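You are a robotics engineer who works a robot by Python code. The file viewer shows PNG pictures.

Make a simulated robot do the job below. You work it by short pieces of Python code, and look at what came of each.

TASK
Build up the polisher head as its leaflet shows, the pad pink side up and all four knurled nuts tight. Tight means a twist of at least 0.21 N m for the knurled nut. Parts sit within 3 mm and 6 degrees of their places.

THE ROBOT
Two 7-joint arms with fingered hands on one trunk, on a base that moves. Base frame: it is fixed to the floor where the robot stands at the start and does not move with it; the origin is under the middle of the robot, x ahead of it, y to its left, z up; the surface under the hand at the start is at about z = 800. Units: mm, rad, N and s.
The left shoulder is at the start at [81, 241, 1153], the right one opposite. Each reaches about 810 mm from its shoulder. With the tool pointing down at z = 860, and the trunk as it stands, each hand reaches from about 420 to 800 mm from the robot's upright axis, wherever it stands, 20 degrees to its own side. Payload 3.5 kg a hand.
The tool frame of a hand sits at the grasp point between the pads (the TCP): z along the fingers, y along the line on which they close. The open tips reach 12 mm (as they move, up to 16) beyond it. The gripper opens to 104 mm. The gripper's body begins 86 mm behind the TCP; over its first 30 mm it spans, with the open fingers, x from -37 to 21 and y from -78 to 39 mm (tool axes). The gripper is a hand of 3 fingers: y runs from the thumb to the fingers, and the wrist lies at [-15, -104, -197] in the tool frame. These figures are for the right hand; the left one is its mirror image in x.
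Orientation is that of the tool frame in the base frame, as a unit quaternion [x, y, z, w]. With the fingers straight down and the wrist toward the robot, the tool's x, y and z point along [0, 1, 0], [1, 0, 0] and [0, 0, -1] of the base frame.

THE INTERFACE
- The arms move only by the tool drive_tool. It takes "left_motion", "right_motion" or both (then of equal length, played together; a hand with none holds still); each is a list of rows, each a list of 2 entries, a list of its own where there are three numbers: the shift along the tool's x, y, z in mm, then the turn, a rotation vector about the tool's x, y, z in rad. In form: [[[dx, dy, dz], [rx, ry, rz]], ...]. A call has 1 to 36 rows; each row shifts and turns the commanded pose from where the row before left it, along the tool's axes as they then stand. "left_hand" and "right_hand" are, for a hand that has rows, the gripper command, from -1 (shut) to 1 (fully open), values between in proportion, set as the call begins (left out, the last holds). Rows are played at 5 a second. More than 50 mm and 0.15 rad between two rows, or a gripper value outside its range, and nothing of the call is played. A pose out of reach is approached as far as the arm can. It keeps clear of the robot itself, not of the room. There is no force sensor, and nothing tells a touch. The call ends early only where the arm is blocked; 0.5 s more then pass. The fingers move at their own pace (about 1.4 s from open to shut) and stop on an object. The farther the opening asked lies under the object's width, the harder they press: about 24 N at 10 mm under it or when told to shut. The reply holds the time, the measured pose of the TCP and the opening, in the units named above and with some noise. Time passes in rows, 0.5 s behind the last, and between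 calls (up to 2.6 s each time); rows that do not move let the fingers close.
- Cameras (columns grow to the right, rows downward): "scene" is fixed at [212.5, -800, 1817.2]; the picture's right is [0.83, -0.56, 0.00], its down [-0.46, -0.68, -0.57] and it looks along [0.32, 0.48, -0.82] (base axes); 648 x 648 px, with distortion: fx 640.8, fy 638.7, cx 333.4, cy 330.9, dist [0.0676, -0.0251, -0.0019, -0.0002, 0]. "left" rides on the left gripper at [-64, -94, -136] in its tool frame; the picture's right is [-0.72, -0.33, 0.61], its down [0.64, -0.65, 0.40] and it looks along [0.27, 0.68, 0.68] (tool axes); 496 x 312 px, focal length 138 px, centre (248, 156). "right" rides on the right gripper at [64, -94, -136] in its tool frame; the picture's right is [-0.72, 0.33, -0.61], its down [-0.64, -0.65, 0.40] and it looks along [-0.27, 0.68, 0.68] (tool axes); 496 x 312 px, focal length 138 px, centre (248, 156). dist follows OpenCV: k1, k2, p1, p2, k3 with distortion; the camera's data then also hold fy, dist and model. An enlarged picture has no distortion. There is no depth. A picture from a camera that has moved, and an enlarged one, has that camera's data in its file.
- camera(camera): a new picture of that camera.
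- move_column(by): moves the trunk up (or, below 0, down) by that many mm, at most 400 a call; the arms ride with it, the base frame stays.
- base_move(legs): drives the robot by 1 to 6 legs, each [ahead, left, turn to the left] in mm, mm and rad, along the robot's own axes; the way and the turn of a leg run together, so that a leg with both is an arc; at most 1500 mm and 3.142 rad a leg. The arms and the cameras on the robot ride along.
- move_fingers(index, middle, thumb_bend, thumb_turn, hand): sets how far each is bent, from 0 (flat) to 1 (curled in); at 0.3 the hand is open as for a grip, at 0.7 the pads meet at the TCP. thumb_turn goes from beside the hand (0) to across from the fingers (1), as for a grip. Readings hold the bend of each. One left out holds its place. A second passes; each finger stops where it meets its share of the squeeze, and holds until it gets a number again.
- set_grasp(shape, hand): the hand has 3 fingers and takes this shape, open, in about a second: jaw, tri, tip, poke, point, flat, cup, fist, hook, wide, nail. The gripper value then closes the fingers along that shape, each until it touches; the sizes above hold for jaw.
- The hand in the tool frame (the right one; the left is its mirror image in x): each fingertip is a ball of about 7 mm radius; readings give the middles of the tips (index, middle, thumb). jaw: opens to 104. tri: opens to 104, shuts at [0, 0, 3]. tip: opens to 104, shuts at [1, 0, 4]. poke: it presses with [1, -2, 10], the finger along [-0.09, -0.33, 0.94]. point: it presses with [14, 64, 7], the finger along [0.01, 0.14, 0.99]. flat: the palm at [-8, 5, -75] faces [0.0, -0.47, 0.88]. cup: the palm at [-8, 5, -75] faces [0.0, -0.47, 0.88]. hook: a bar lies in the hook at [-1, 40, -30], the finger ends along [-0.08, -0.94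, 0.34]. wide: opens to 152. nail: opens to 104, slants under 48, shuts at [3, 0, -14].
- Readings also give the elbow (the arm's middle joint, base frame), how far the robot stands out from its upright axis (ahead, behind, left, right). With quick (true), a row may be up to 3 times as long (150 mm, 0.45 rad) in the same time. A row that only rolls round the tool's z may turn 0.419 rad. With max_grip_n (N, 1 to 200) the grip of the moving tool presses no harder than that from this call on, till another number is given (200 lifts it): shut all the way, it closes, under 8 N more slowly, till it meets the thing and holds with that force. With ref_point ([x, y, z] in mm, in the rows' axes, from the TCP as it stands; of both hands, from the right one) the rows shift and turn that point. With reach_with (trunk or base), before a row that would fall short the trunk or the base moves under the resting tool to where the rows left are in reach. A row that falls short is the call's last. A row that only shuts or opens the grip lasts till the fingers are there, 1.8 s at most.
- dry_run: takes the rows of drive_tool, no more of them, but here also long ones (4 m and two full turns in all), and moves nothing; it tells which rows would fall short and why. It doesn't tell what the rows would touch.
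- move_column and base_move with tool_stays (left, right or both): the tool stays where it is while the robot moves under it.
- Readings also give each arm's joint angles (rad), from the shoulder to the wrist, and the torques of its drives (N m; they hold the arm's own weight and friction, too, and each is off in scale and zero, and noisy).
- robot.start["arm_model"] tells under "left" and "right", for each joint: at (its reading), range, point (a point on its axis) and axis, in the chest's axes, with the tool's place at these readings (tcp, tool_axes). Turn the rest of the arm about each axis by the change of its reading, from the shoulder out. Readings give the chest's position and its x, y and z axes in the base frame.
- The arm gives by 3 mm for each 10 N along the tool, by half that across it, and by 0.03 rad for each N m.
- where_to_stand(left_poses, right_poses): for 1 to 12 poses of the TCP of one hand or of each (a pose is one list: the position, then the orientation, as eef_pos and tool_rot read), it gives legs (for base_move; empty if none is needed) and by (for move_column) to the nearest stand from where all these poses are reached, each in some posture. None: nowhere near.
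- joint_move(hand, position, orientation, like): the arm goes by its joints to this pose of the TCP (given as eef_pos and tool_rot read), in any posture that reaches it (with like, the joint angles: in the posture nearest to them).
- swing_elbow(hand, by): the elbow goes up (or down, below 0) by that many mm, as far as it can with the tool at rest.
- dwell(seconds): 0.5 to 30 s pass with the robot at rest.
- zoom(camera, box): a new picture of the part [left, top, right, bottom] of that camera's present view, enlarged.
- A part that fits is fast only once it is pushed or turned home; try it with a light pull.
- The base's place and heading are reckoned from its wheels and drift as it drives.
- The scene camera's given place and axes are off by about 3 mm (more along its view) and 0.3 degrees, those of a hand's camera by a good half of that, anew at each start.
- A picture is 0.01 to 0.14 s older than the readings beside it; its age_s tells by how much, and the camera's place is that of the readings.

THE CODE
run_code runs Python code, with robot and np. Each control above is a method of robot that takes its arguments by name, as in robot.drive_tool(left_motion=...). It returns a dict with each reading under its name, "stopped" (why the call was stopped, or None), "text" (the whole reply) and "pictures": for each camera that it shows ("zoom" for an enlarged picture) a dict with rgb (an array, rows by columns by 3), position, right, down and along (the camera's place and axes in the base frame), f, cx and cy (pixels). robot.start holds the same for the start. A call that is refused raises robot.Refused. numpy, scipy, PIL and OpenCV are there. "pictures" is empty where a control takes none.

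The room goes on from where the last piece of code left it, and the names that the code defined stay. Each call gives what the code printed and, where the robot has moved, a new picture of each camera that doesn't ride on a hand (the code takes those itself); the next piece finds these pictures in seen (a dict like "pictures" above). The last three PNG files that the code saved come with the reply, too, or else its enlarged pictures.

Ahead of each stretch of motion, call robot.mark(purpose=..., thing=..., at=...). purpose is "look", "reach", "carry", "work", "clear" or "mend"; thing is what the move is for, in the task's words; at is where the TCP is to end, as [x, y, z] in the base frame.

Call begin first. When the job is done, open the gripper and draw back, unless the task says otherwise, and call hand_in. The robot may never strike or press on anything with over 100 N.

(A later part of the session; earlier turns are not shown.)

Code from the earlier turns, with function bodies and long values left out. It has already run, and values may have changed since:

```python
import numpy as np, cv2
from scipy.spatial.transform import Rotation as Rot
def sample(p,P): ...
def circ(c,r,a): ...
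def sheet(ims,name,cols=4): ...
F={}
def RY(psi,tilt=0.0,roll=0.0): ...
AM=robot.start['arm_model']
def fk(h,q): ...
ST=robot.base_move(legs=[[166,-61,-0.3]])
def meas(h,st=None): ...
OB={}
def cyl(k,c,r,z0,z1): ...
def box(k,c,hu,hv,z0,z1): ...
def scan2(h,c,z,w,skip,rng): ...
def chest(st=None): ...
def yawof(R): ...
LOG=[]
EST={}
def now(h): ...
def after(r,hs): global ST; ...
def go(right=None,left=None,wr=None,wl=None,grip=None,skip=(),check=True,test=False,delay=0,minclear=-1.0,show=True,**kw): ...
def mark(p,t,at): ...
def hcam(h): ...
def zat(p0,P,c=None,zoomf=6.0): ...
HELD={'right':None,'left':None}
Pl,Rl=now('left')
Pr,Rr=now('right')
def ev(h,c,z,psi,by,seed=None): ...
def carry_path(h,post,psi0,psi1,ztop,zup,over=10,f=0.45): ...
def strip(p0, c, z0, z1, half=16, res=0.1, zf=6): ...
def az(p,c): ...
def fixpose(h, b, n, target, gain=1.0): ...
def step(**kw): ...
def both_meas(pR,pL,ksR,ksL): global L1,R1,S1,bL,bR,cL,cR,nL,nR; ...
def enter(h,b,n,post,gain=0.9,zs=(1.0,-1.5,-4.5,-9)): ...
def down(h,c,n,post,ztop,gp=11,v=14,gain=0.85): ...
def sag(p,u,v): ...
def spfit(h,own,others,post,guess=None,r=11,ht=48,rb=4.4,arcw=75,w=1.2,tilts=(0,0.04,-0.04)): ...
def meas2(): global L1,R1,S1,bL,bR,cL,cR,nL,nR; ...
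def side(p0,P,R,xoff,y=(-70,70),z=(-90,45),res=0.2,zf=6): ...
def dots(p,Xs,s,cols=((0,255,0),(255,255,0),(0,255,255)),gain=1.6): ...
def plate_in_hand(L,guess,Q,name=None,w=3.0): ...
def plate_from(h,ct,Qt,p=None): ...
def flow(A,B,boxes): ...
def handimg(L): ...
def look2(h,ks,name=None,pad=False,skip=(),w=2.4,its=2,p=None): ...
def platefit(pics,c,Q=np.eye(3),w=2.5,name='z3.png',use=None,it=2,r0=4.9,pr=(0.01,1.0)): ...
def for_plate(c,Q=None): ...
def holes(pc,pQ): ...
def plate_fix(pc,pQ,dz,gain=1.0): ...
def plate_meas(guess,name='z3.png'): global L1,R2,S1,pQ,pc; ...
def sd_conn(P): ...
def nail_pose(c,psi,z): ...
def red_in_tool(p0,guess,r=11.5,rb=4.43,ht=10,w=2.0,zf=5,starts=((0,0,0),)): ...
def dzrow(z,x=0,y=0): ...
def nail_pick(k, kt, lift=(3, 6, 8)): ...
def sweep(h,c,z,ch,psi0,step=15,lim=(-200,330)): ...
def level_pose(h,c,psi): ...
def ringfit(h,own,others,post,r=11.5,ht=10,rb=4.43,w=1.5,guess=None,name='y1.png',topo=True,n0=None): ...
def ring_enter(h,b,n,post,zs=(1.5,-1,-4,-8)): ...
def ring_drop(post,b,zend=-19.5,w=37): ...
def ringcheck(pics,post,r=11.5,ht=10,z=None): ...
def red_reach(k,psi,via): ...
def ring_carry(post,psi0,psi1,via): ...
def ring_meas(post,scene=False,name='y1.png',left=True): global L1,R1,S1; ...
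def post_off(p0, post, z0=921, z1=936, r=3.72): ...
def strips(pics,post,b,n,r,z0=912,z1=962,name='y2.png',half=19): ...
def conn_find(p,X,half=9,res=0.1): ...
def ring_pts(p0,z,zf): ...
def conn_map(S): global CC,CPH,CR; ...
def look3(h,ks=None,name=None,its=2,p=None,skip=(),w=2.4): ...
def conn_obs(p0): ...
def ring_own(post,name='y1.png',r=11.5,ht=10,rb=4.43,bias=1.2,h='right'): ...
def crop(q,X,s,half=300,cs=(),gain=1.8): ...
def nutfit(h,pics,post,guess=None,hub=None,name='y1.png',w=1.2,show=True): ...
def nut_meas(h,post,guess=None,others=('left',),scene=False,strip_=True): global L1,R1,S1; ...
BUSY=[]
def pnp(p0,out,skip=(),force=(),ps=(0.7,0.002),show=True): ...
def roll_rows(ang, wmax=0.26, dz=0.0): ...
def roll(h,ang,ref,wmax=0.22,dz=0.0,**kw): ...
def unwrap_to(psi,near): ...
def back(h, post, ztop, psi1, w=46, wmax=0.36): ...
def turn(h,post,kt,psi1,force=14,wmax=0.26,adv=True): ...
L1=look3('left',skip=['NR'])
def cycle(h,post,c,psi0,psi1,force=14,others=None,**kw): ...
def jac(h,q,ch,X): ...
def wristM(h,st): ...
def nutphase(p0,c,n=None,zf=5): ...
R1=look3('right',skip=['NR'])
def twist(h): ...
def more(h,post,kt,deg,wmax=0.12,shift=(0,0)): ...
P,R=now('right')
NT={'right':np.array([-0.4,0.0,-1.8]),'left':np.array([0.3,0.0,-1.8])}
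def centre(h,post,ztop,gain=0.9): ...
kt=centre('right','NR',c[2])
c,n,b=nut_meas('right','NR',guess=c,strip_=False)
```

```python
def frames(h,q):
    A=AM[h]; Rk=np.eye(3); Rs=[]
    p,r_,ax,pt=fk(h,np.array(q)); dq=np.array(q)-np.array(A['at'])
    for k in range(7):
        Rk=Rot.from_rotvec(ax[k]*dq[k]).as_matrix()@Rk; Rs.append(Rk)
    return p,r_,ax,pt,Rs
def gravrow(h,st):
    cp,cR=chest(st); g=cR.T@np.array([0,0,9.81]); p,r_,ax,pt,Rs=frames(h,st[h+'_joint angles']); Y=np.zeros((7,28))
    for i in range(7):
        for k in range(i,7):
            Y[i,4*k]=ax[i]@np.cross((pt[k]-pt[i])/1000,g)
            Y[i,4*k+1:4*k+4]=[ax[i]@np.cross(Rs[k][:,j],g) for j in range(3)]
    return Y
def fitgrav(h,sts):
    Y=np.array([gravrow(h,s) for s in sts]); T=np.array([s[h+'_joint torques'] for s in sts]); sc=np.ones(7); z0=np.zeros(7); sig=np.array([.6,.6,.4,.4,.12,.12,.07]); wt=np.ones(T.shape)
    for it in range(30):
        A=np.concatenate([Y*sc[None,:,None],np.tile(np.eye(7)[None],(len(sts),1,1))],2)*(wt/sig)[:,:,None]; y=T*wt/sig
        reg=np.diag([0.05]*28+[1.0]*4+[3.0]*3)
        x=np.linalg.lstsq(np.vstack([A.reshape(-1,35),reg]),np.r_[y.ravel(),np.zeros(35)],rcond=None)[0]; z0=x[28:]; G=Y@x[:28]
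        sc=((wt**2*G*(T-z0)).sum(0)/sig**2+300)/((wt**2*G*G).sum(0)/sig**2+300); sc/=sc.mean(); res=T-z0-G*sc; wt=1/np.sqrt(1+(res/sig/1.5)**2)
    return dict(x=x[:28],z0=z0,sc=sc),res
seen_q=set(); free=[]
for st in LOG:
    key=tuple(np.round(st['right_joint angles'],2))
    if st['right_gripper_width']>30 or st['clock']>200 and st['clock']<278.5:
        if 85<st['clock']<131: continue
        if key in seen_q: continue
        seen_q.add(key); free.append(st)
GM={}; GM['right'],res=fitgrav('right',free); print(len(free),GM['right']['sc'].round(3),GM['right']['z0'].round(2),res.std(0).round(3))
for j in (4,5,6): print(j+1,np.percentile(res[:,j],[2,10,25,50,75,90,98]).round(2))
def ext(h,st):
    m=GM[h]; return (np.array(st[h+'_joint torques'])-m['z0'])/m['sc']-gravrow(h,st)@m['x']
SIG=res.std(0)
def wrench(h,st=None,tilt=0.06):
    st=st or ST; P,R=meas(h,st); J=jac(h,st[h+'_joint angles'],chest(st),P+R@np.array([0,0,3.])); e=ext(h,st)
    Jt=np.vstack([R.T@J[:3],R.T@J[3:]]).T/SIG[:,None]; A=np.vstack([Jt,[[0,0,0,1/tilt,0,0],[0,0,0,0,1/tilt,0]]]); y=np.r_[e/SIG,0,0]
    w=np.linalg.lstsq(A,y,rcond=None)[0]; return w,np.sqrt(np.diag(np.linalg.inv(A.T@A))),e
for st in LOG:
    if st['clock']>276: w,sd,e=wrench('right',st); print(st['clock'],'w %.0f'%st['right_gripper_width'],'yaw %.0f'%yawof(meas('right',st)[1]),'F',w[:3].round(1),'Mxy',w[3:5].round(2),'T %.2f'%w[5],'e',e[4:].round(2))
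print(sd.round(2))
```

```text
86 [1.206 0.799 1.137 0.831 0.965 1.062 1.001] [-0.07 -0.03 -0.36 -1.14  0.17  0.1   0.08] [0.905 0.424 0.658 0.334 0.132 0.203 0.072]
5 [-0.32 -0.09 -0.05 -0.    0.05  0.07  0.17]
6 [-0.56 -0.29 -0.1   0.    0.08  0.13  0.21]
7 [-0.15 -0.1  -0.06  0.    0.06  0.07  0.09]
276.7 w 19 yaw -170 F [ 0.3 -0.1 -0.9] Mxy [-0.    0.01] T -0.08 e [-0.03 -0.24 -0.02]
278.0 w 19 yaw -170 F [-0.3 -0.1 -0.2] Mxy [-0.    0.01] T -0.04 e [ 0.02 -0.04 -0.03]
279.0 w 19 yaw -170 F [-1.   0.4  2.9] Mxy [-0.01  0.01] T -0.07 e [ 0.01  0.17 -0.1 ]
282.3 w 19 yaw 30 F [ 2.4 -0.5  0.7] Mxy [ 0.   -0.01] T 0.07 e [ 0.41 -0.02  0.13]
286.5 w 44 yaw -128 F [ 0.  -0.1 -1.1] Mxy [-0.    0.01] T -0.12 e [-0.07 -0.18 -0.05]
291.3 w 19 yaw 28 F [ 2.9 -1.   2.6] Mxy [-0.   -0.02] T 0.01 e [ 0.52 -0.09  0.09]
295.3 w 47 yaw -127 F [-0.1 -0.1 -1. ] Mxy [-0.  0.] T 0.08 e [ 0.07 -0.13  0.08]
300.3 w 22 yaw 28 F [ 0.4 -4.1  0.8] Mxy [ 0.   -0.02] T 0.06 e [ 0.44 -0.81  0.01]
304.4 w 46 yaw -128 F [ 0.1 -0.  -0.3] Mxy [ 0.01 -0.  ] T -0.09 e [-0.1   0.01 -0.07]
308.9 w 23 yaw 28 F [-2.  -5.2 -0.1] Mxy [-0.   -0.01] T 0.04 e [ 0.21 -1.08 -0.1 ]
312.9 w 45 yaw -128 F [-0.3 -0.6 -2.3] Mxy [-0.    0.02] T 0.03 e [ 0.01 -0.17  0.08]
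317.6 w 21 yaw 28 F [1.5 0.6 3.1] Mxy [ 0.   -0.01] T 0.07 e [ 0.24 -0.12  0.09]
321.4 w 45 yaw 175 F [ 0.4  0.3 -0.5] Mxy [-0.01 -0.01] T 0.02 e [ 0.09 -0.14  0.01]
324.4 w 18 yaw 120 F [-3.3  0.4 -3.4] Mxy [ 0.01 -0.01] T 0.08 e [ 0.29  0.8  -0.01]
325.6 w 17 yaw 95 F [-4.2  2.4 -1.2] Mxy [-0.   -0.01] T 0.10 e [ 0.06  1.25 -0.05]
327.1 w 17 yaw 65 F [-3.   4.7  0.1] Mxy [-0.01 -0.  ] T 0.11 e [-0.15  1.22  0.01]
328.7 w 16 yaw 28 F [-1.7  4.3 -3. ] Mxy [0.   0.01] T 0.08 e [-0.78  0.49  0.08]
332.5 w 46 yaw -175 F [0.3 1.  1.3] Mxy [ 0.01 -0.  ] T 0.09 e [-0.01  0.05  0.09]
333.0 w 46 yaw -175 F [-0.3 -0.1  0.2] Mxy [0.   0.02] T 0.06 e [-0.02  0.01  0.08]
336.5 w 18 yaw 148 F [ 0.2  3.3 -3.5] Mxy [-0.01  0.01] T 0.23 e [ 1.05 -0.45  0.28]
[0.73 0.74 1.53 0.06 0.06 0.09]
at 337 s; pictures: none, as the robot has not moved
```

```python
import inspect
from PIL import Image
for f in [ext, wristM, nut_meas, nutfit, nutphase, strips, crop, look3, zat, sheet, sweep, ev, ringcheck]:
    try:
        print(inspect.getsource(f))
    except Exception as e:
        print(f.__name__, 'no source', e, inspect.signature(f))
print(SIG, F, NT)
p=robot.camera(camera='right')['pictures']['right']; Image.fromarray(p['rgb']).resize((992,624)).save('a.png')
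p=robot.camera(camera='left')['pictures']['left']; Image.fromarray(p['rgb']).resize((992,624)).save('b.png')
p=robot.camera(camera='scene')['pictures']['scene']; Image.fromarray(p['rgb']).resize((1000,1000)).save('c.png')
```

```text
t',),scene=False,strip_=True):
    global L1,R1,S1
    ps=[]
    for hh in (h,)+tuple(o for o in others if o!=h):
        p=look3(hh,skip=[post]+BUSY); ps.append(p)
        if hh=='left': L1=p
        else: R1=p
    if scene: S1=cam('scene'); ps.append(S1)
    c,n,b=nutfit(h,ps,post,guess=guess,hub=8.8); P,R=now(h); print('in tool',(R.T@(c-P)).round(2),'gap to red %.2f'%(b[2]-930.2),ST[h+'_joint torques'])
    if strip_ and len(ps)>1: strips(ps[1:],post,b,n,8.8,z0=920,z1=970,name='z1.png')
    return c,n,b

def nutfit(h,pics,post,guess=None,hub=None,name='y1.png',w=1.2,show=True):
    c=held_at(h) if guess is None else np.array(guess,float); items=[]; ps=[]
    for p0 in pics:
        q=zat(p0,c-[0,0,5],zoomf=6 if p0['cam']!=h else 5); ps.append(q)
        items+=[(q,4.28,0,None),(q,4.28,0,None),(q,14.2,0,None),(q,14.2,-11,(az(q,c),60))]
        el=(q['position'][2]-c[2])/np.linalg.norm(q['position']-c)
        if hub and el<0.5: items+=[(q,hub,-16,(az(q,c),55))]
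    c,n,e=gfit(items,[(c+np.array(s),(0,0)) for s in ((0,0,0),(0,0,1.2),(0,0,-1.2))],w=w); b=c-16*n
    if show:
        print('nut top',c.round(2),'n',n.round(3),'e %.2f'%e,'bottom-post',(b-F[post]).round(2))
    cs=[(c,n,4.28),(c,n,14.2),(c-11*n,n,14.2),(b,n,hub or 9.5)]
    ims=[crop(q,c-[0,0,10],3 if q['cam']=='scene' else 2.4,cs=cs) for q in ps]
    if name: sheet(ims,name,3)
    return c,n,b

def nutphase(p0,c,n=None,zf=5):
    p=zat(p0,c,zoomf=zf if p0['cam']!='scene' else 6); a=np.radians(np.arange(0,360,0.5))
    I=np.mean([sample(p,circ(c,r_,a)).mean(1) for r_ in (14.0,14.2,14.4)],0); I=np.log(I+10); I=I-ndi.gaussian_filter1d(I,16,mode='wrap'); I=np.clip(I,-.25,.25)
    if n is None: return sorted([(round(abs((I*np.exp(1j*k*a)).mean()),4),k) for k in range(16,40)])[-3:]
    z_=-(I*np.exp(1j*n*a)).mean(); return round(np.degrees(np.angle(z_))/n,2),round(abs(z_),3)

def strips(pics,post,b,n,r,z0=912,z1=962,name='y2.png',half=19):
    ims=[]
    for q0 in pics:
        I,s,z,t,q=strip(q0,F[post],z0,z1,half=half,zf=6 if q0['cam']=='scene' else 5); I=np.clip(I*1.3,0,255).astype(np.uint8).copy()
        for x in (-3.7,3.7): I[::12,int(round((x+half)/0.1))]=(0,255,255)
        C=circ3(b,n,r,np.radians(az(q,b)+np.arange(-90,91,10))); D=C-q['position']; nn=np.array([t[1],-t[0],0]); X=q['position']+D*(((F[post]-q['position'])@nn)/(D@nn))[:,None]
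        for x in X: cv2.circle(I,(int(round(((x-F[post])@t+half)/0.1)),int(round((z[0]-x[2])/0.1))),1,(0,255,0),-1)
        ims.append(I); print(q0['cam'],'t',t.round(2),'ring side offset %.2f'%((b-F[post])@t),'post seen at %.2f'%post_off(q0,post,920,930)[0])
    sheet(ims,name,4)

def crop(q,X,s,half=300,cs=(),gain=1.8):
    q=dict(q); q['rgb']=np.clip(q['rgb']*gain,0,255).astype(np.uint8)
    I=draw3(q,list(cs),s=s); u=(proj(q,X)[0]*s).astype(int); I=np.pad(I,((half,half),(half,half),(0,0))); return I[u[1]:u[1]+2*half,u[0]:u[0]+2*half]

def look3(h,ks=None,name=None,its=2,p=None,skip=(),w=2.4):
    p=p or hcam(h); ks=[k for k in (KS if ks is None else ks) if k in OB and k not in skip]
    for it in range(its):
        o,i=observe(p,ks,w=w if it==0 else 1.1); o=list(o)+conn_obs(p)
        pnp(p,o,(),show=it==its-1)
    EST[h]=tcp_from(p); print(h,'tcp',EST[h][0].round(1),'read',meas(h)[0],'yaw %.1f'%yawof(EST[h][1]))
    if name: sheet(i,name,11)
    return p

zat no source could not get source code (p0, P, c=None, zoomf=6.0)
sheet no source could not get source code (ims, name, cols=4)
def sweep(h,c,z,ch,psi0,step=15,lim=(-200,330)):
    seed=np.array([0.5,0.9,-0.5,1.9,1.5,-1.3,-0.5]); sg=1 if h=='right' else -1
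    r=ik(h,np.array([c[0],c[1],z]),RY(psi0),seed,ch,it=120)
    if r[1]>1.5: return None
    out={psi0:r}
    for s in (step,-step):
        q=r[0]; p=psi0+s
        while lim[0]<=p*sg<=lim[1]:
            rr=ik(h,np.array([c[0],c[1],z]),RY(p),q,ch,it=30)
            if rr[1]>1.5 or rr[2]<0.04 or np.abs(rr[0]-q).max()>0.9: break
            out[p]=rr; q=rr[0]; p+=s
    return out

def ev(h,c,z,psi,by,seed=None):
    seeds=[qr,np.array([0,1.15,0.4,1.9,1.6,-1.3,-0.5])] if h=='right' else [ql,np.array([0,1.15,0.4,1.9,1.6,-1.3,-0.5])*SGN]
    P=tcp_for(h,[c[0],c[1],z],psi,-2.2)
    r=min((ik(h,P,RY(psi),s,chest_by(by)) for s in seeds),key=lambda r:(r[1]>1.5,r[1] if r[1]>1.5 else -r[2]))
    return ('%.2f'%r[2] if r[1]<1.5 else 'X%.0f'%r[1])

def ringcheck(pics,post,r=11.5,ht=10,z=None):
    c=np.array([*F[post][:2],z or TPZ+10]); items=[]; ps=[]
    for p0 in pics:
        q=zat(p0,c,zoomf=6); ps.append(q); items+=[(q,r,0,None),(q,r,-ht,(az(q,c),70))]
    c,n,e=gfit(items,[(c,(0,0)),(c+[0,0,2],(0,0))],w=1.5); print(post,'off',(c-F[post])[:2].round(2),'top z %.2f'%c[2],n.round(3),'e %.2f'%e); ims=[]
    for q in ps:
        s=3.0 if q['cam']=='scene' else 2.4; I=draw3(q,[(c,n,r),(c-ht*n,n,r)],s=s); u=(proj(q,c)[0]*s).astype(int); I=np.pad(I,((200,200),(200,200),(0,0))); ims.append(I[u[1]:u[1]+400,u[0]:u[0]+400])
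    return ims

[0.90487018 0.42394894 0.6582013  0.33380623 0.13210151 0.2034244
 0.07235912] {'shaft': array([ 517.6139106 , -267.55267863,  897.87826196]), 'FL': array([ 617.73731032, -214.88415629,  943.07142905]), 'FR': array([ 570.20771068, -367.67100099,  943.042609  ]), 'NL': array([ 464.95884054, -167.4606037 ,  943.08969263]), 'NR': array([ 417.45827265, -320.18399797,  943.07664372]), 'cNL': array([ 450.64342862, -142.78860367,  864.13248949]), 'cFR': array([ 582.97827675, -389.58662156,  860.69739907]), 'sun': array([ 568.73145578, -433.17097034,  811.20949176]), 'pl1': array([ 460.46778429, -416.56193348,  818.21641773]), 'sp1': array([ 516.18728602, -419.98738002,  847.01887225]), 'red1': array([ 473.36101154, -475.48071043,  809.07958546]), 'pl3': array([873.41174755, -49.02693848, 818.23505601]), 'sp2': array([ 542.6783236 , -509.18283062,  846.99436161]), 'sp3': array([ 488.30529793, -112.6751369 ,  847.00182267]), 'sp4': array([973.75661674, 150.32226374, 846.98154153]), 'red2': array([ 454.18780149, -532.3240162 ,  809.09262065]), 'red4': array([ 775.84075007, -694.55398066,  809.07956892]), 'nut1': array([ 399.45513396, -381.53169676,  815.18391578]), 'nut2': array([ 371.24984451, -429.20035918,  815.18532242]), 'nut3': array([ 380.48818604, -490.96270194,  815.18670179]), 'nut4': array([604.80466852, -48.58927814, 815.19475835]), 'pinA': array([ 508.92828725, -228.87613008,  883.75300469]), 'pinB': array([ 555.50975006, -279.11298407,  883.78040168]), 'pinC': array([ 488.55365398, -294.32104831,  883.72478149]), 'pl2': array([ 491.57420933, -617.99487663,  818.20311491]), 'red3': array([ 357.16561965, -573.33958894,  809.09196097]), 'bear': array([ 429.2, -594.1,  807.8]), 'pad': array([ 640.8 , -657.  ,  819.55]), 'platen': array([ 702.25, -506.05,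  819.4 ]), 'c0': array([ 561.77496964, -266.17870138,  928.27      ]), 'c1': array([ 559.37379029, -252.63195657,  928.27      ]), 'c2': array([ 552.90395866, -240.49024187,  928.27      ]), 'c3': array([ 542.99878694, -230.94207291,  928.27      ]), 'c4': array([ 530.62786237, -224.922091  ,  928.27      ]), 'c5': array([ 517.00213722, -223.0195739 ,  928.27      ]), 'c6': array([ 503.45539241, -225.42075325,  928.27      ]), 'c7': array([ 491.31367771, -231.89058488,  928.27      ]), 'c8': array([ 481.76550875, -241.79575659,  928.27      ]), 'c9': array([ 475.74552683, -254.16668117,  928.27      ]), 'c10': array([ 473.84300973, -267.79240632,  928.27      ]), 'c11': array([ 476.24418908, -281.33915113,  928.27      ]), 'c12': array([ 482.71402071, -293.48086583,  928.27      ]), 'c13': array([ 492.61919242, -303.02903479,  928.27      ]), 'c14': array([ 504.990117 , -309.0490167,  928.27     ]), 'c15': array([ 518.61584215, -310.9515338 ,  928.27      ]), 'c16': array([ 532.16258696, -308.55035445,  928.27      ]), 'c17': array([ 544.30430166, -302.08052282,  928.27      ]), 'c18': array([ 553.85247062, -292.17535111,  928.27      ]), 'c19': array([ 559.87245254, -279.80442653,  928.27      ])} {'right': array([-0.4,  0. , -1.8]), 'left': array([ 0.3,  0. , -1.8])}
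at 337 s; pictures: a.png, b.png, c.png
```

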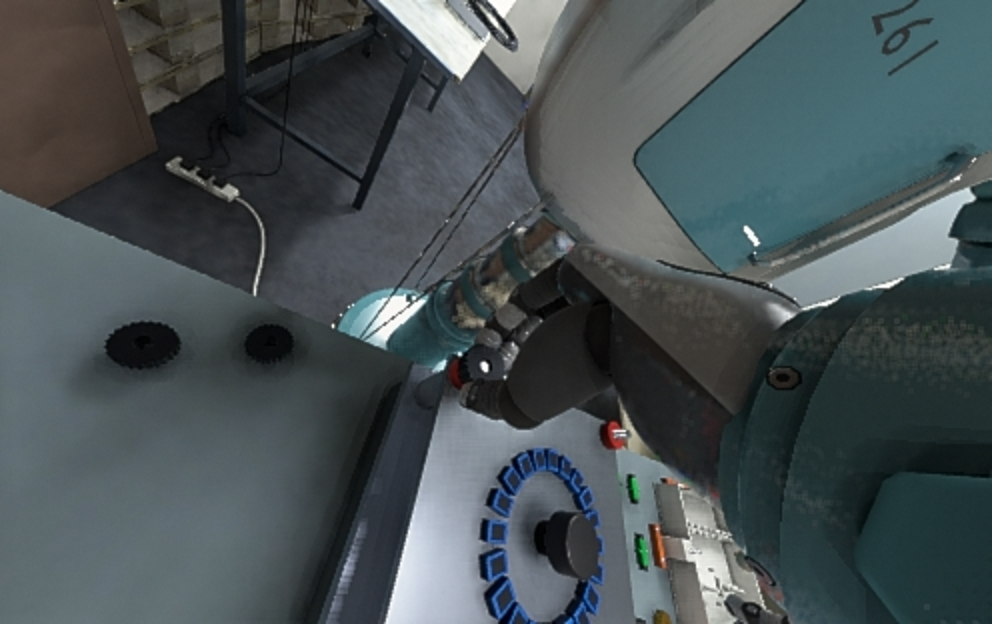

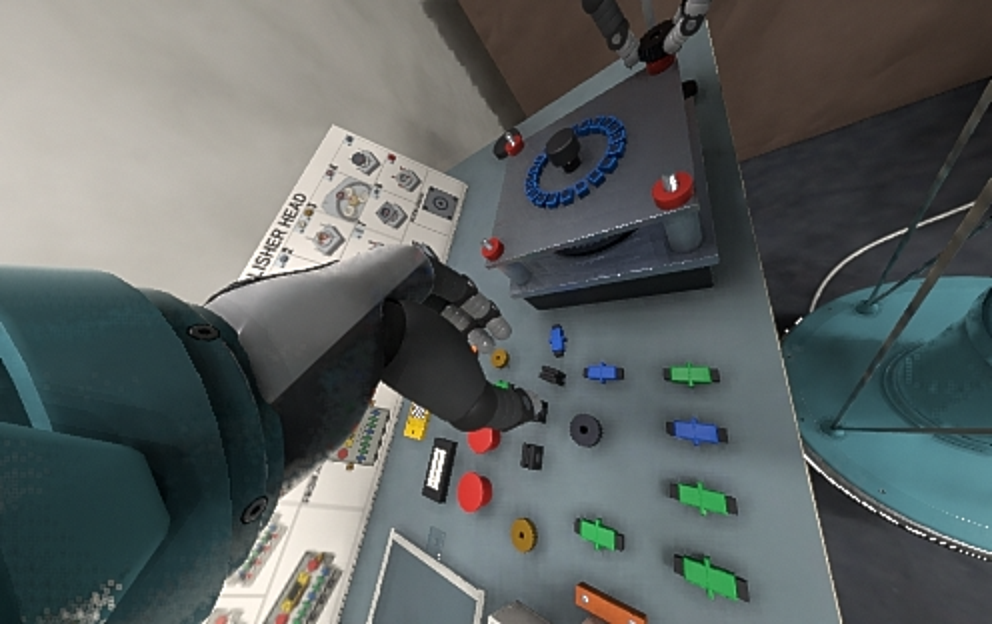

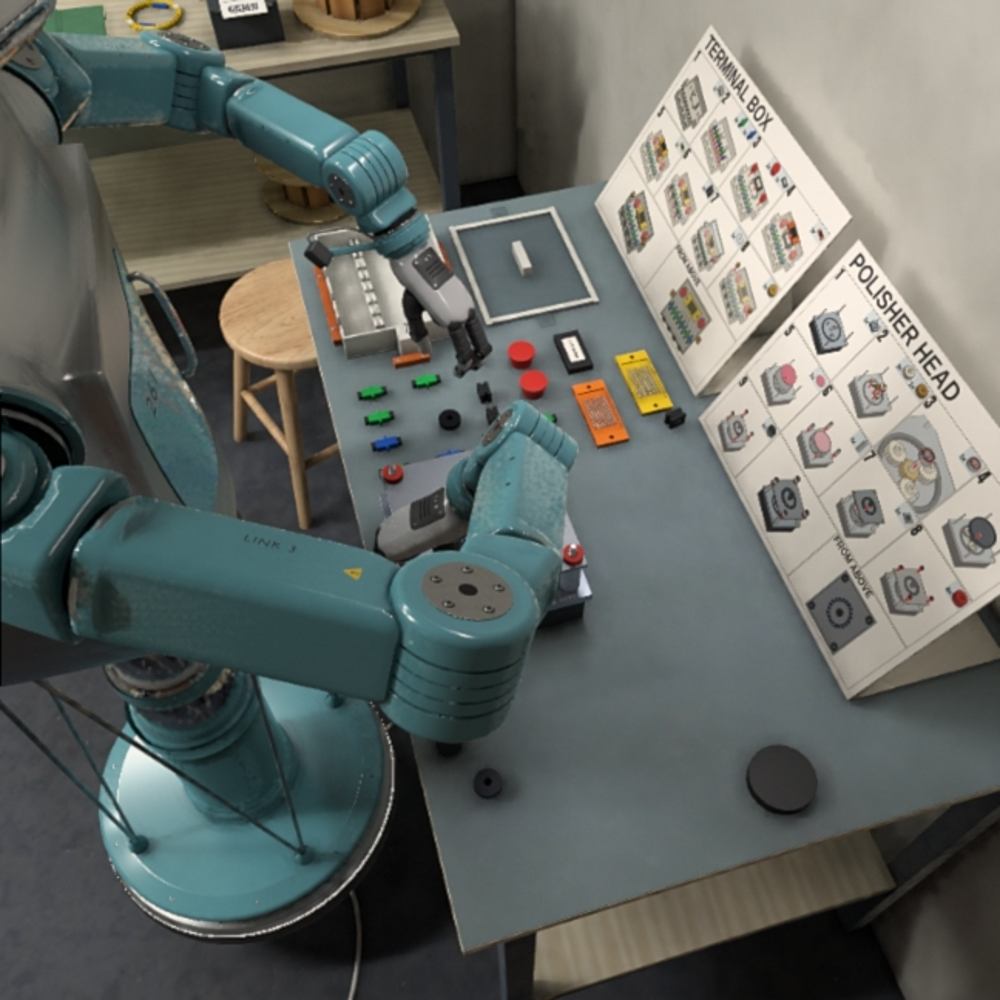

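```python
for s in LOG[-16:]:
    s_=s if isinstance(s,dict) else s[-1]
    try: print(s_['clock'],s_['right_gripper_width'],s_['right_bend'],s_['right_fingertips'],'yaw %.0f'%yawof(meas('right',s_)[1]),wrench('right',s_)[0].round(2))
    except Exception as e: print(type(s),e)
L1=hcam('left'); R1=hcam('right')
ims=[crop(zat(q,c-[0,0,5],zoomf=6),c-[0,0,5],3,half=450) for q in (L1,R1)]
sheet(ims,'a.png',2)
```

```text
286.5 44.3 [0.52, 0.52, 0.53, 1.0] [[5.6, 30.7, 3.9], [-10.8, 29.5, 4.6], [0.0, -31.1, 2.9]] yaw -128 [ 0.03 -0.12 -1.13 -0.    0.01 -0.12]
291.3 18.9 [0.63, 0.65, 0.61, 1.0] [[5.8, 15.4, 4.2], [-11.0, 14.3, 5.0], [1.0, -18.8, 3.9]] yaw 28 [ 2.94 -1.05  2.56 -0.   -0.02  0.01]
295.3 47.0 [0.52, 0.52, 0.52, 1.0] [[6.4, 30.2, 4.2], [-10.5, 29.7, 4.1], [0.5, -30.4, 3.1]] yaw -127 [-0.09 -0.05 -1.05 -0.    0.    0.08]
300.3 21.7 [0.62, 0.61, 0.63, 1.0] [[7.2, 16.7, 4.3], [-10.4, 19.4, 3.7], [0.4, -15.8, 3.4]] yaw 28 [ 0.41 -4.08  0.81  0.   -0.02  0.06]
304.4 46.3 [0.52, 0.52, 0.52, 1.0] [[6.0, 30.8, 4.1], [-11.0, 30.6, 3.7], [-0.1, -31.8, 3.0]] yaw -128 [ 0.14 -0.01 -0.31  0.01 -0.   -0.09]
308.9 22.9 [0.62, 0.62, 0.61, 1.0] [[6.1, 17.7, 3.3], [-12.3, 17.0, 3.1], [-0.1, -17.4, 2.2]] yaw 28 [-1.97 -5.24 -0.05 -0.   -0.01  0.04]
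312.9 45.2 [0.53, 0.52, 0.54, 1.0] [[6.1, 30.4, 4.0], [-10.9, 30.6, 4.2], [-0.5, -30.3, 2.5]] yaw -128 [-0.26 -0.57 -2.27 -0.    0.02  0.03]
317.6 20.7 [0.64, 0.62, 0.62, 1.0] [[5.1, 15.5, 4.4], [-11.1, 16.8, 4.4], [-1.2, -18.2, 1.8]] yaw 28 [ 1.46  0.64  3.13  0.   -0.01  0.07]
321.4 45.1 [0.53, 0.52, 0.53, 1.0] [[5.9, 29.9, 3.3], [-11.0, 31.4, 4.2], [-0.4, -30.8, 4.1]] yaw 175 [ 0.39  0.28 -0.5  -0.01 -0.01  0.02]
324.4 17.6 [0.65, 0.64, 0.61, 1.0] [[5.7, 14.3, 3.8], [-11.9, 14.7, 3.4], [1.0, -18.9, 2.3]] yaw 120 [-3.31  0.44 -3.38  0.01 -0.01  0.08]
325.6 17.3 [0.65, 0.64, 0.61, 1.0] [[5.7, 14.3, 3.8], [-11.9, 14.7, 3.4], [0.7, -19.1, 2.8]] yaw 95 [-4.17  2.39 -1.16 -0.   -0.01  0.1 ]
327.1 17.0 [0.65, 0.64, 0.61, 1.0] [[5.7, 14.3, 3.8], [-11.9, 14.7, 3.4], [0.7, -19.1, 2.8]] yaw 65 [-2.99  4.71  0.1  -0.01 -0.    0.11]
328.7 16.5 [0.66, 0.64, 0.62, 1.0] [[4.7, 12.4, 3.8], [-11.9, 14.7, 3.4], [-1.6, -18.8, 2.6]] yaw 28 [-1.68  4.31 -3.    0.    0.01  0.08]
332.5 46.4 [0.52, 0.52, 0.52, 1.0] [[6.0, 29.6, 3.8], [-10.9, 29.7, 4.7], [0.0, -31.7, 3.1]] yaw -175 [ 0.35  0.96  1.28  0.01 -0.    0.09]
333.0 46.4 [0.52, 0.52, 0.52, 1.0] [[6.0, 29.6, 3.8], [-10.9, 29.7, 4.7], [0.0, -31.7, 3.1]] yaw -175 [-0.33 -0.06  0.18  0.    0.02  0.06]
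336.5 17.5 [0.64, 0.64, 0.62, 1.0] [[5.0, 15.2, 3.6], [-11.3, 16.2, 4.2], [-3.4, -19.6, 3.0]] yaw 148 [ 0.18  3.26 -3.54 -0.01  0.01  0.23]
at 337 s; pictures: a.png
```

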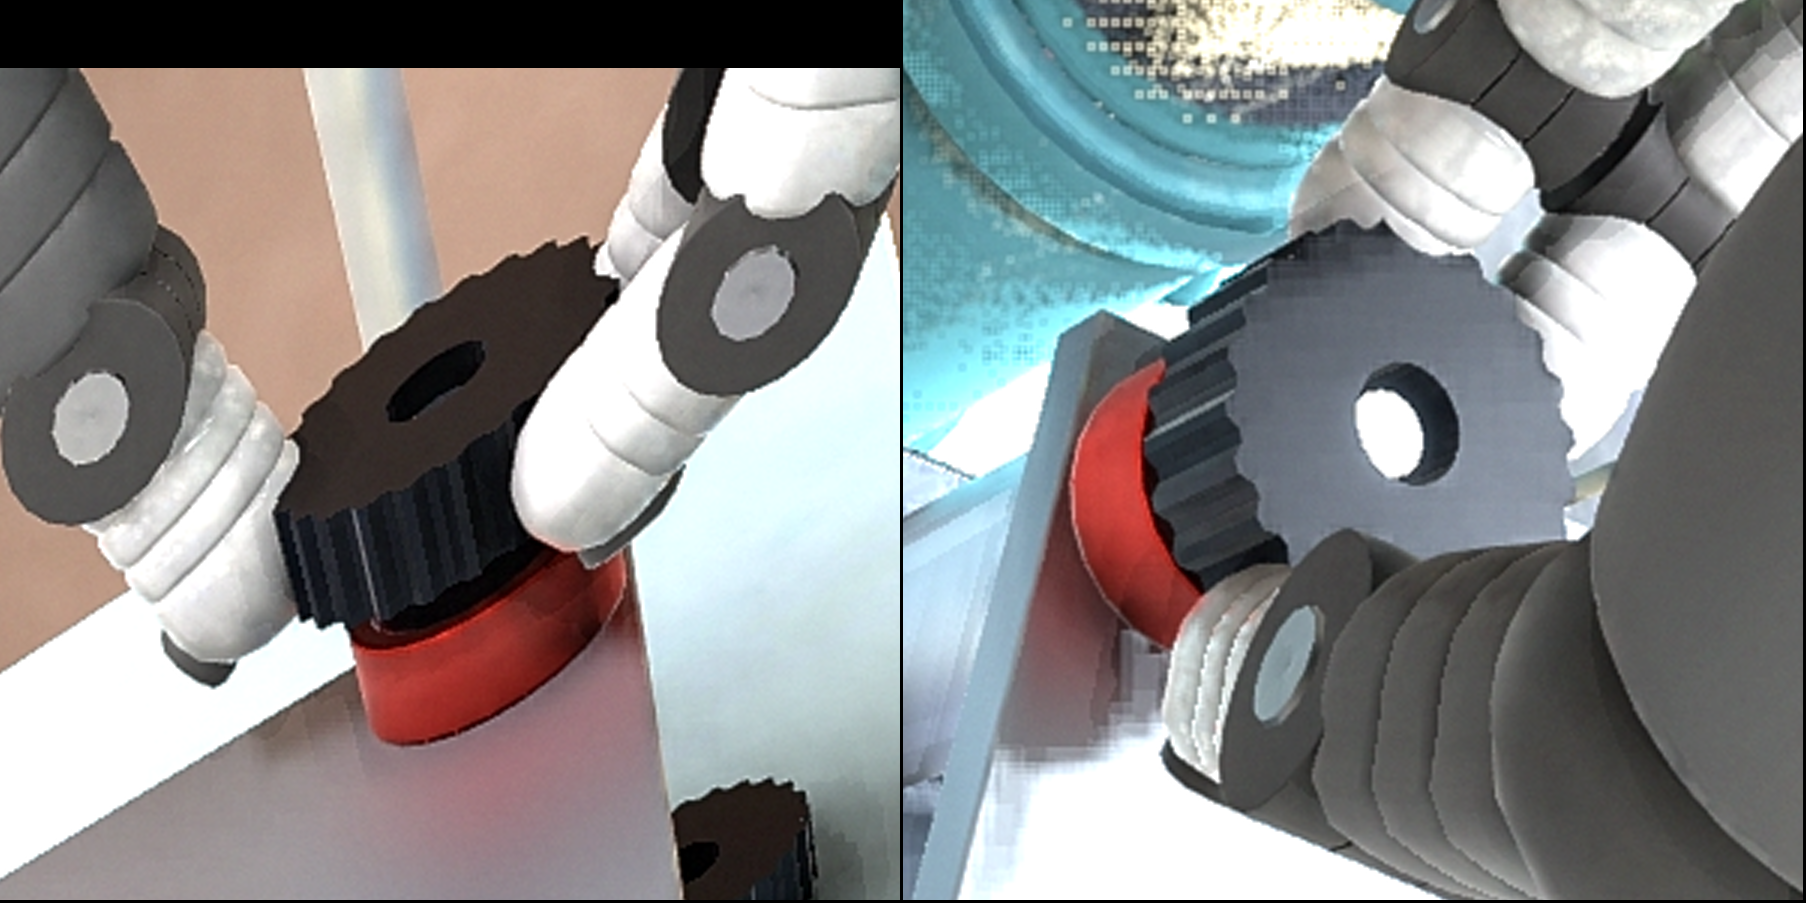

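```python
rs=[robot.camera(camera='right') for i in range(12)]
print(rs[0].keys())
for r in rs:
    if 'right_joint torques' in r: print(r['clock'],r['right_joint torques'],r['right_gripper_width'],wrench('right',r)[0].round(2))
print(rs[0]['text'][:600])
```

```text
dict_keys(['stopped', 'text', 'taken', 'pictures'])
taken
at 337 s; pictures: none, as the robot has not moved
```

```python
def avgw(h,n=8,show=True):
    sts=[]
    for i in range(n):
        r=robot.dwell(seconds=0.5); after(r,0); sts.append(dict(ST))
    T=np.array([s[h+'_joint torques'] for s in sts]); m=dict(sts[-1]); m[h+'_joint torques']=T.mean(0)
    if show:
        print('mean',T.mean(0).round(2),'sd',T.std(0,ddof=1).round(2)); 
        if h in GM: print('T each',[round(float(wrench(h,s)[0][5]),2) for s in sts]); w=wrench(h,m); print('w',w[0].round(2),'e',w[2].round(2))
    return m
m0=avgw('right',10); print(ST['right_fingertips'],ST['right_gripper_width'],ST['clock'])
```

```text
mean [16.38 -0.05  7.08  0.45  1.55 -1.01  0.51] sd [0.14 0.37 0.29 0.08 0.05 0.23 0.07]
T each [0.24, 0.28, 0.25, 0.28, 0.28, 0.26, 0.33, 0.3, 0.33, 0.32]
w [ 1.61  3.58 -3.51  0.01  0.02  0.29] e [-0.72 -0.28  0.22  1.12  0.95 -0.64  0.4 ]
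[[5.0, 15.2, 3.6], [-11.7, 14.3, 2.8], [0.2, -18.5, 2.9]] 17.5 341.6
at 342 s; pictures: scene
```

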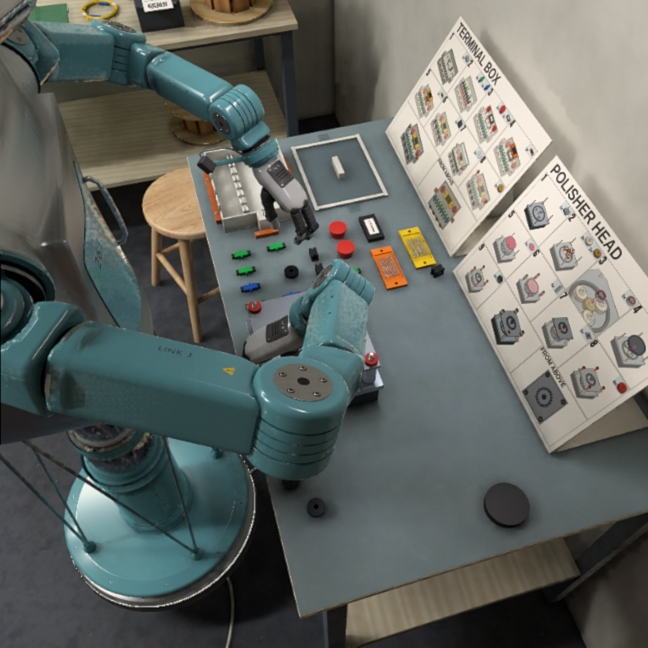

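```python
R1=look3('right',skip=['NR']); P,R=now('right'); kt=R.T@(c-P); print(kt.round(2), 'phase',nutphase(R1,c,24),nutphase(hcam('left'),c,24))
more('right','NR',kt,20,wmax=0.1,shift=(0,-5))
m1=avgw('right',8); print(ST['right_fingertips'],ST['right_gripper_width'],ST['clock'])
R1=look3('right',skip=['NR']); P,R=now('right'); kt=R.T@(c-P); print(kt.round(2),'phase',nutphase(R1,c,24),nutphase(hcam('left'),c,24))
```

```text
right tcp [ 417.6 -320.2  943.9] read [ 418.3 -320.2  944.6] yaw 148.1
[-0.09  0.19 -1.94] phase (np.float64(-3.43), np.float64(0.033)) (np.float64(-2.09), np.float64(0.008))
  more None yaw 128.6 twist (0.55, array([-0.27,  1.13, -0.02])) [[5.9, 18.0, 4.1], [-12.3, 15.7, 4.5], [-2.3, -16.8, 2.9]] 342.9
mean [18.66  2.15  7.13 -1.17  0.32 -1.2   0.56] sd [0.24 0.22 0.26 0.11 0.02 0.27 0.02]
T each [0.39, 0.36, 0.33, 0.31, 0.28, 0.27, 0.25, 0.25]
w [ 4.93 -4.41 -5.    0.01  0.01  0.3 ] e [ 1.69  2.29  0.15 -0.97 -0.33 -0.98  0.45]
[[5.5, 18.5, 3.4], [-11.5, 14.9, 3.8], [0.4, -17.6, 3.5]] 18.0 346.9
right tcp [ 418.5 -321.7  944.2] read [ 419.  -321.5  943.8] yaw 128.3
[-0.21  1.94 -1.56] phase (np.float64(4.67), np.float64(0.064)) (np.float64(5.23), np.float64(0.016))
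at 347 s; pictures: scene, 3238_zoom.png, 3239_zoom.png, 3241_zoom.png
```

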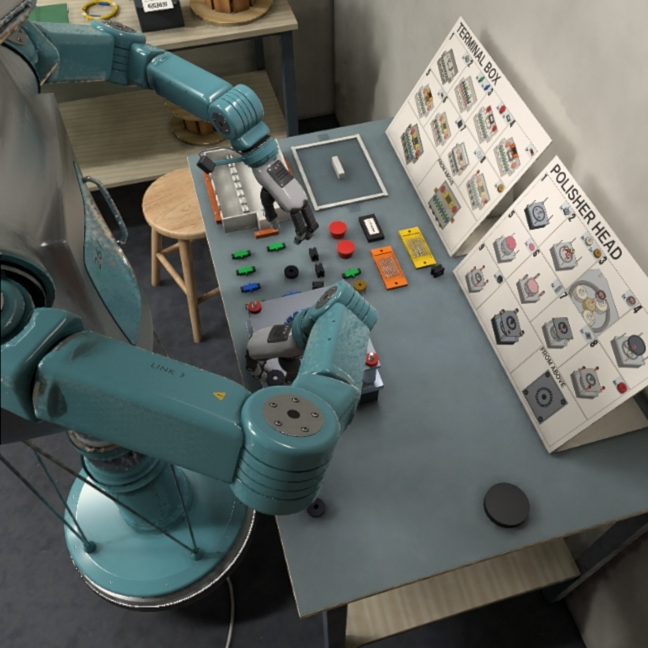

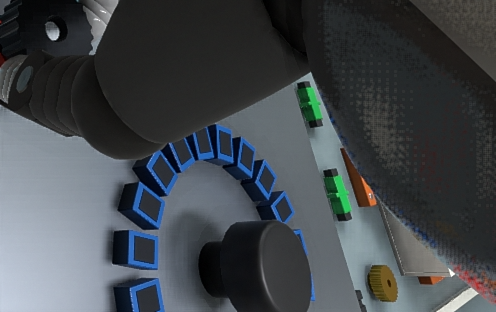

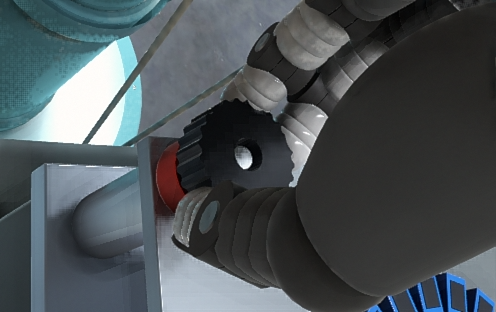

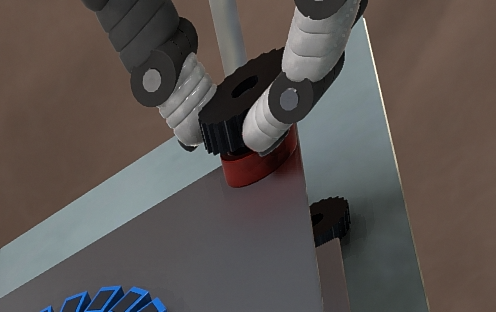

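```python
print('right after move',wrench('right',[s for s in LOG if abs(s['clock']-342.9)<0.05][-1])[0].round(2))
def unroll(p0,c,zf=6,rs=np.arange(11,16.01,0.1)):
    p=zat(p0,c,zoomf=zf); a=np.radians(np.arange(0,360,0.25))
    return np.array([sample(p,circ(c,r_,a)) for r_ in rs]),p
U=[]
for i in range(3):
    R1=look3('right',skip=['NR']); u,p=unroll(R1,c); U.append(u); print(nutphase(R1,c,24),ST['clock'],wrench('right')[0].round(2))
    if i<2: m=avgw('right',4,show=False); print(wrench('right',m)[0].round(2))
I=np.vstack([np.vstack([u,np.full((4,u.shape[1],3),255)]) for u in U]); I=np.clip(I*2,0,255).astype(np.uint8); I=cv2.resize(I,None,fx=1.3,fy=3)
Image.fromarray(I).save('a.png')
```

```text
right after move [ 4.4  -4.35 -5.12  0.01 -0.    0.46]
right tcp [ 418.6 -321.7  944.2] read [ 419.  -321.5  943.8] yaw 128.3
(np.float64(4.7), np.float64(0.064)) 346.9 [ 5.8  -4.62 -5.52  0.   -0.    0.25]
[ 6.08 -4.41 -5.36  0.01  0.    0.17]
right tcp [ 418.7 -321.5  944.2] read [ 419.2 -321.3  943.8] yaw 128.1
(np.float64(3.8), np.float64(0.063)) 349.0 [ 6.12 -4.43 -5.44  0.01  0.01  0.12]
[ 5.71 -4.69 -5.65  0.    0.    0.09]
right tcp [ 418.4 -321.7  944.2] read [ 419.  -321.4  943.9] yaw 128.0
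(np.float64(3.85), np.float64(0.048)) 351.0 [ 5.34 -4.71 -5.58  0.   -0.    0.05]
at 351 s; pictures: scene, a.png
```

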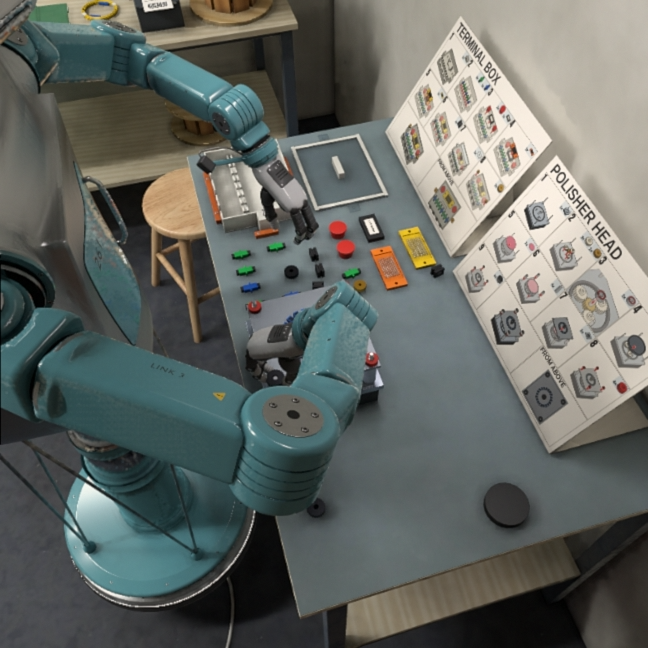

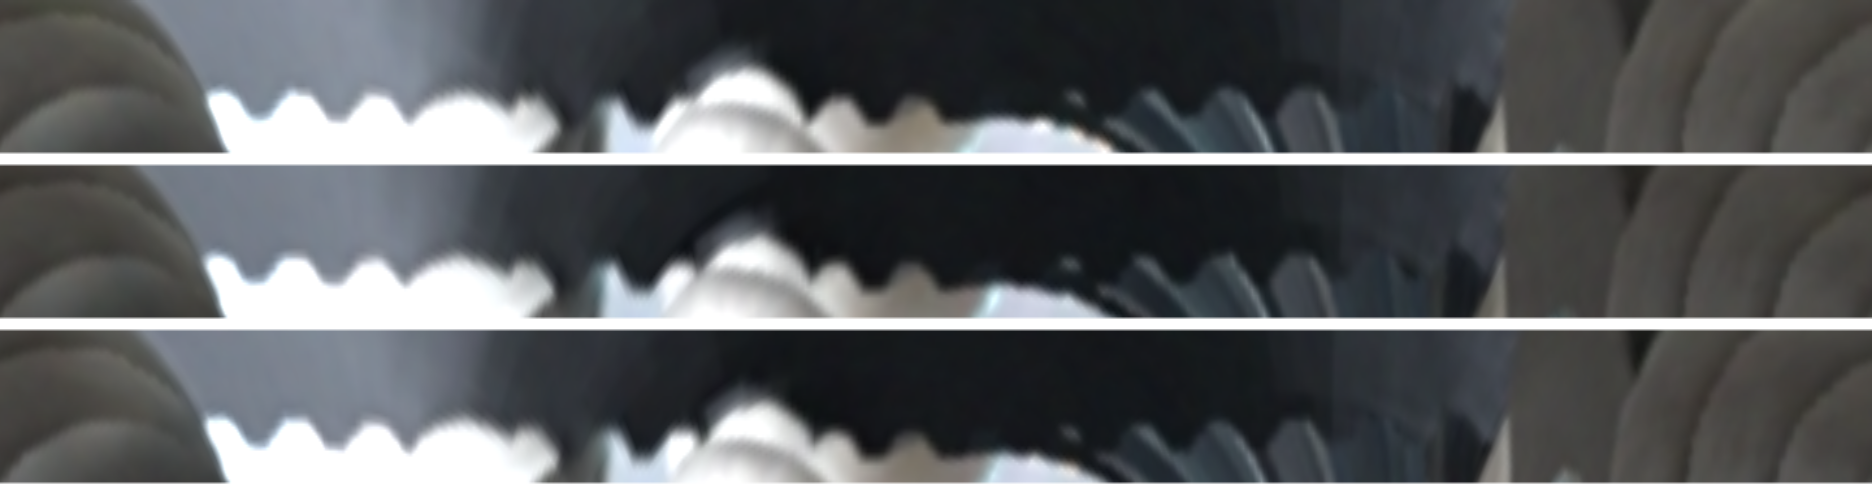

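```python
import dis,io
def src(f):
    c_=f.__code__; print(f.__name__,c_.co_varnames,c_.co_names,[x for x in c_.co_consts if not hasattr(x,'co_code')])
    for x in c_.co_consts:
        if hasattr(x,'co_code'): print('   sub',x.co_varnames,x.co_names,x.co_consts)
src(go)
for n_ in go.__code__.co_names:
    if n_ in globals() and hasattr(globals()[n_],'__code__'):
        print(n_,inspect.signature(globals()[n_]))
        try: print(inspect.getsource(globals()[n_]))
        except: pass
print(OB['nut2'],OB['NR'],OB['rNR'],OB['tp'],OB['tpk'],OB['base'])
ch=chest()
for post in ('FR','NL'):
    o=sweep('right',F[post],944,ch,60 if post=='FR' else 100,step=10)
    print(post,' '.join('%d:%.2f'%(k,o[k][2]) for k in sorted(o)))
```

```text
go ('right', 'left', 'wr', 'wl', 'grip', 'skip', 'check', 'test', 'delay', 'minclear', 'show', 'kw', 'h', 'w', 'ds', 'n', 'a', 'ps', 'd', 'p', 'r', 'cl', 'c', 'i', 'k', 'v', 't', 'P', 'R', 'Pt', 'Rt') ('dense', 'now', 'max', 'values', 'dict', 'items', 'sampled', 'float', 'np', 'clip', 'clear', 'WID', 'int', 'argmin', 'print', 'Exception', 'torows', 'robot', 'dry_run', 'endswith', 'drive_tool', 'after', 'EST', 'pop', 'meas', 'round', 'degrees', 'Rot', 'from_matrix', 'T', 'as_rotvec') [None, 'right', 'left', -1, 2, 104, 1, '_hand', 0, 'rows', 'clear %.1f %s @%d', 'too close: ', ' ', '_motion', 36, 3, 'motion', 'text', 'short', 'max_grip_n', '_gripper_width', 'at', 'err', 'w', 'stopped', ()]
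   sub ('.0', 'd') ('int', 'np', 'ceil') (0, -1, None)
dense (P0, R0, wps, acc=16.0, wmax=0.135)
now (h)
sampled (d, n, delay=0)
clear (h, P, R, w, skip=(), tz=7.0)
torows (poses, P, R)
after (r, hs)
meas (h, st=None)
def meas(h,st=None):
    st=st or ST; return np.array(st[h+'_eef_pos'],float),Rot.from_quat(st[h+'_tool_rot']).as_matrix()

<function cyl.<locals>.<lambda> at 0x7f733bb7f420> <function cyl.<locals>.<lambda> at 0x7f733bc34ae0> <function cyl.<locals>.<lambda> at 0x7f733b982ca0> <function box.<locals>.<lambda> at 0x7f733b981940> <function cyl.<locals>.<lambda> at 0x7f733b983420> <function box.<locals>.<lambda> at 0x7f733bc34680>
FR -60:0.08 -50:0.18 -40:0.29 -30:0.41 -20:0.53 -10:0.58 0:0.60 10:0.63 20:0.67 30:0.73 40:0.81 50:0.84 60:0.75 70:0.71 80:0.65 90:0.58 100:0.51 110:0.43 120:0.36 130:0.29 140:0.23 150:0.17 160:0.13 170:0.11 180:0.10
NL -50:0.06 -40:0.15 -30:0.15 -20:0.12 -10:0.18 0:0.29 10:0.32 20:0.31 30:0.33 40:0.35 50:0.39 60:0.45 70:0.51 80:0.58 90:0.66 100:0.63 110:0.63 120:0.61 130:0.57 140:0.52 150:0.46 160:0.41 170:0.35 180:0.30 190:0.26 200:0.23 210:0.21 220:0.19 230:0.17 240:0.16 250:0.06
at 351 s; pictures: none, as the robot has not moved
```

```python
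BUSY=['NR']; NUT={'NR':c.copy()}; cyl('nNR',c,14.5,930,945.9); HELD['right']=None
print(scan2('right',F['nut2'],813.5,46,('nut2',),range(120,190,10)))
print(scan2('left',F['nut4'],813.5,43,('nut4',),range(-120,-30,10)))
print('FR',scan2('right',F['FR'],944,46,('FR','rFR'),range(-50,170,15)))
print('NL',scan2('right',F['NL'],944,46,('NL','rNL'),range(-30,240,15)))
print('FL',scan2('left',F['FL'],944,46,('FL','rFL'),range(-180,30,15)))
def over(h,X,z,psi):
    R=RY(psi); return np.array([X[0],X[1],z])-R[:,0]*NT[h][0],R
P,R=now('right'); Pr,Rr=over('right',F['nut2'],819,155); Pl,Rl=over('left',F['nut4'],829,-70)
wr_=[(np.array([P[0],P[1],972]),R,14,14),(np.array([Pr[0],Pr[1],925]),Rr,36,45),(Pr,Rr,22,0)]
wl_=[(np.array([Pl[0],Pl[1],900]),Rl,25,30),(Pl,Rl,16,0)]
go(right=wr_,left=wl_,wr=46,wl=43,skip=('nNR','NR','rNR'),delay=2,test=True)
```

```text
Traceback (most recent call last):
  File "code202", line 2, in <module>
    print(scan2('right',F['nut2'],813.5,46,('nut2',),range(120,190,10)))
          ~~~~~^^^^^^^^^^^^^^^^^^^^^^^^^^^^^^^^^^^^^^^^^^^^^^^^^^^^^^^^
  File "code24", line 11, in scan2
    return ' '.join('%d:%.0f'%(psi,clear(h,tcp_for(h,[c[0],c[1],z],psi),RY(psi),w,skip)[0]) for psi in rng)
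           ~~~~~~~~^^^^^^^^^^^^^^^^^^^^^^^^^^^^^^^^^^^^^^^^^^^^^^^^^^^^^^^^^^^^^^^^^^^^^^^^^^^^^^^^^^^^^^^^
  File "code24", line 11, in <genexpr>
    return ' '.join('%d:%.0f'%(psi,clear(h,tcp_for(h,[c[0],c[1],z],psi),RY(psi),w,skip)[0]) for psi in rng)
                                   ~~~~~^^^^^^^^^^^^^^^^^^^^^^^^^^^^^^^^^^^^^^^^^^^^^^^
ValueError: matmul: Input operand 1 has a mismatch in its core dimension 0, with gufunc signature (n?,k),(k,m?)->(n?,m?) (size 1440 is different from 3)
at 351 s; pictures: none, as the robot has not moved
```

```python
for n_,f in list(globals().items()):
    if hasattr(f,'__code__') and getattr(f,'__globals__',None) is globals():
        def names(c_):
            s=set(c_.co_names)
            for x in c_.co_consts:
                if hasattr(x,'co_code'): s|=names(x)
            return s
        hit=names(f.__code__)&{'U','I','u','p','m','rs','o','ch','post','f','n_','src','over','unroll','avgw','NUT','m0','m1','wr_','wl_','Pr','Pl','Rr','Rl','ims','s','s_','r','i'}
        if hit: print(n_,hit)
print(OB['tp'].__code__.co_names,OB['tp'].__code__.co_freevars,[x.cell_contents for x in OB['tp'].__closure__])
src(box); print(globals().get('V'))
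dis.dis(box)
```

```text
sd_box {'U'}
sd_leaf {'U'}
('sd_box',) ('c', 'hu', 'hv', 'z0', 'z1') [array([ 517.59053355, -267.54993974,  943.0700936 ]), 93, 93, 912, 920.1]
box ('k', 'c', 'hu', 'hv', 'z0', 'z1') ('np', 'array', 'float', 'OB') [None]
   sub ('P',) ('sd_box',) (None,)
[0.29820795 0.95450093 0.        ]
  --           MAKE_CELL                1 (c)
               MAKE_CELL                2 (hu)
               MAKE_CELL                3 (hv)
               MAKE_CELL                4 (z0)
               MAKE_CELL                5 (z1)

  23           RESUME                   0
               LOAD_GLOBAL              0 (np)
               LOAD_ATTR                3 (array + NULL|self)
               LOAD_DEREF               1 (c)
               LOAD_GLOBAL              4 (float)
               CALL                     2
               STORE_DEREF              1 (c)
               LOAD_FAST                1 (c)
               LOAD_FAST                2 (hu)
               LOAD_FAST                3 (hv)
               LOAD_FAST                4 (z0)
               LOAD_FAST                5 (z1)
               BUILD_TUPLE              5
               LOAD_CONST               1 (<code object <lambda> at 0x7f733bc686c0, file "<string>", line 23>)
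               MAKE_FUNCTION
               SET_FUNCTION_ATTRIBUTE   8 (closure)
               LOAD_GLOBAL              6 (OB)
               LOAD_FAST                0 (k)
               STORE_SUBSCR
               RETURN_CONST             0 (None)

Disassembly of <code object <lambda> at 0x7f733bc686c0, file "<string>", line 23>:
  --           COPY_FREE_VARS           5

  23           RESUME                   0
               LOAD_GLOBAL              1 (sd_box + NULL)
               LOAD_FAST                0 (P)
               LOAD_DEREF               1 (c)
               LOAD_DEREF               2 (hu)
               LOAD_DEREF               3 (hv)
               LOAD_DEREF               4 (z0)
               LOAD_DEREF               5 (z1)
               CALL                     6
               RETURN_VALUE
at 351 s; pictures: none, as the robot has not moved
```

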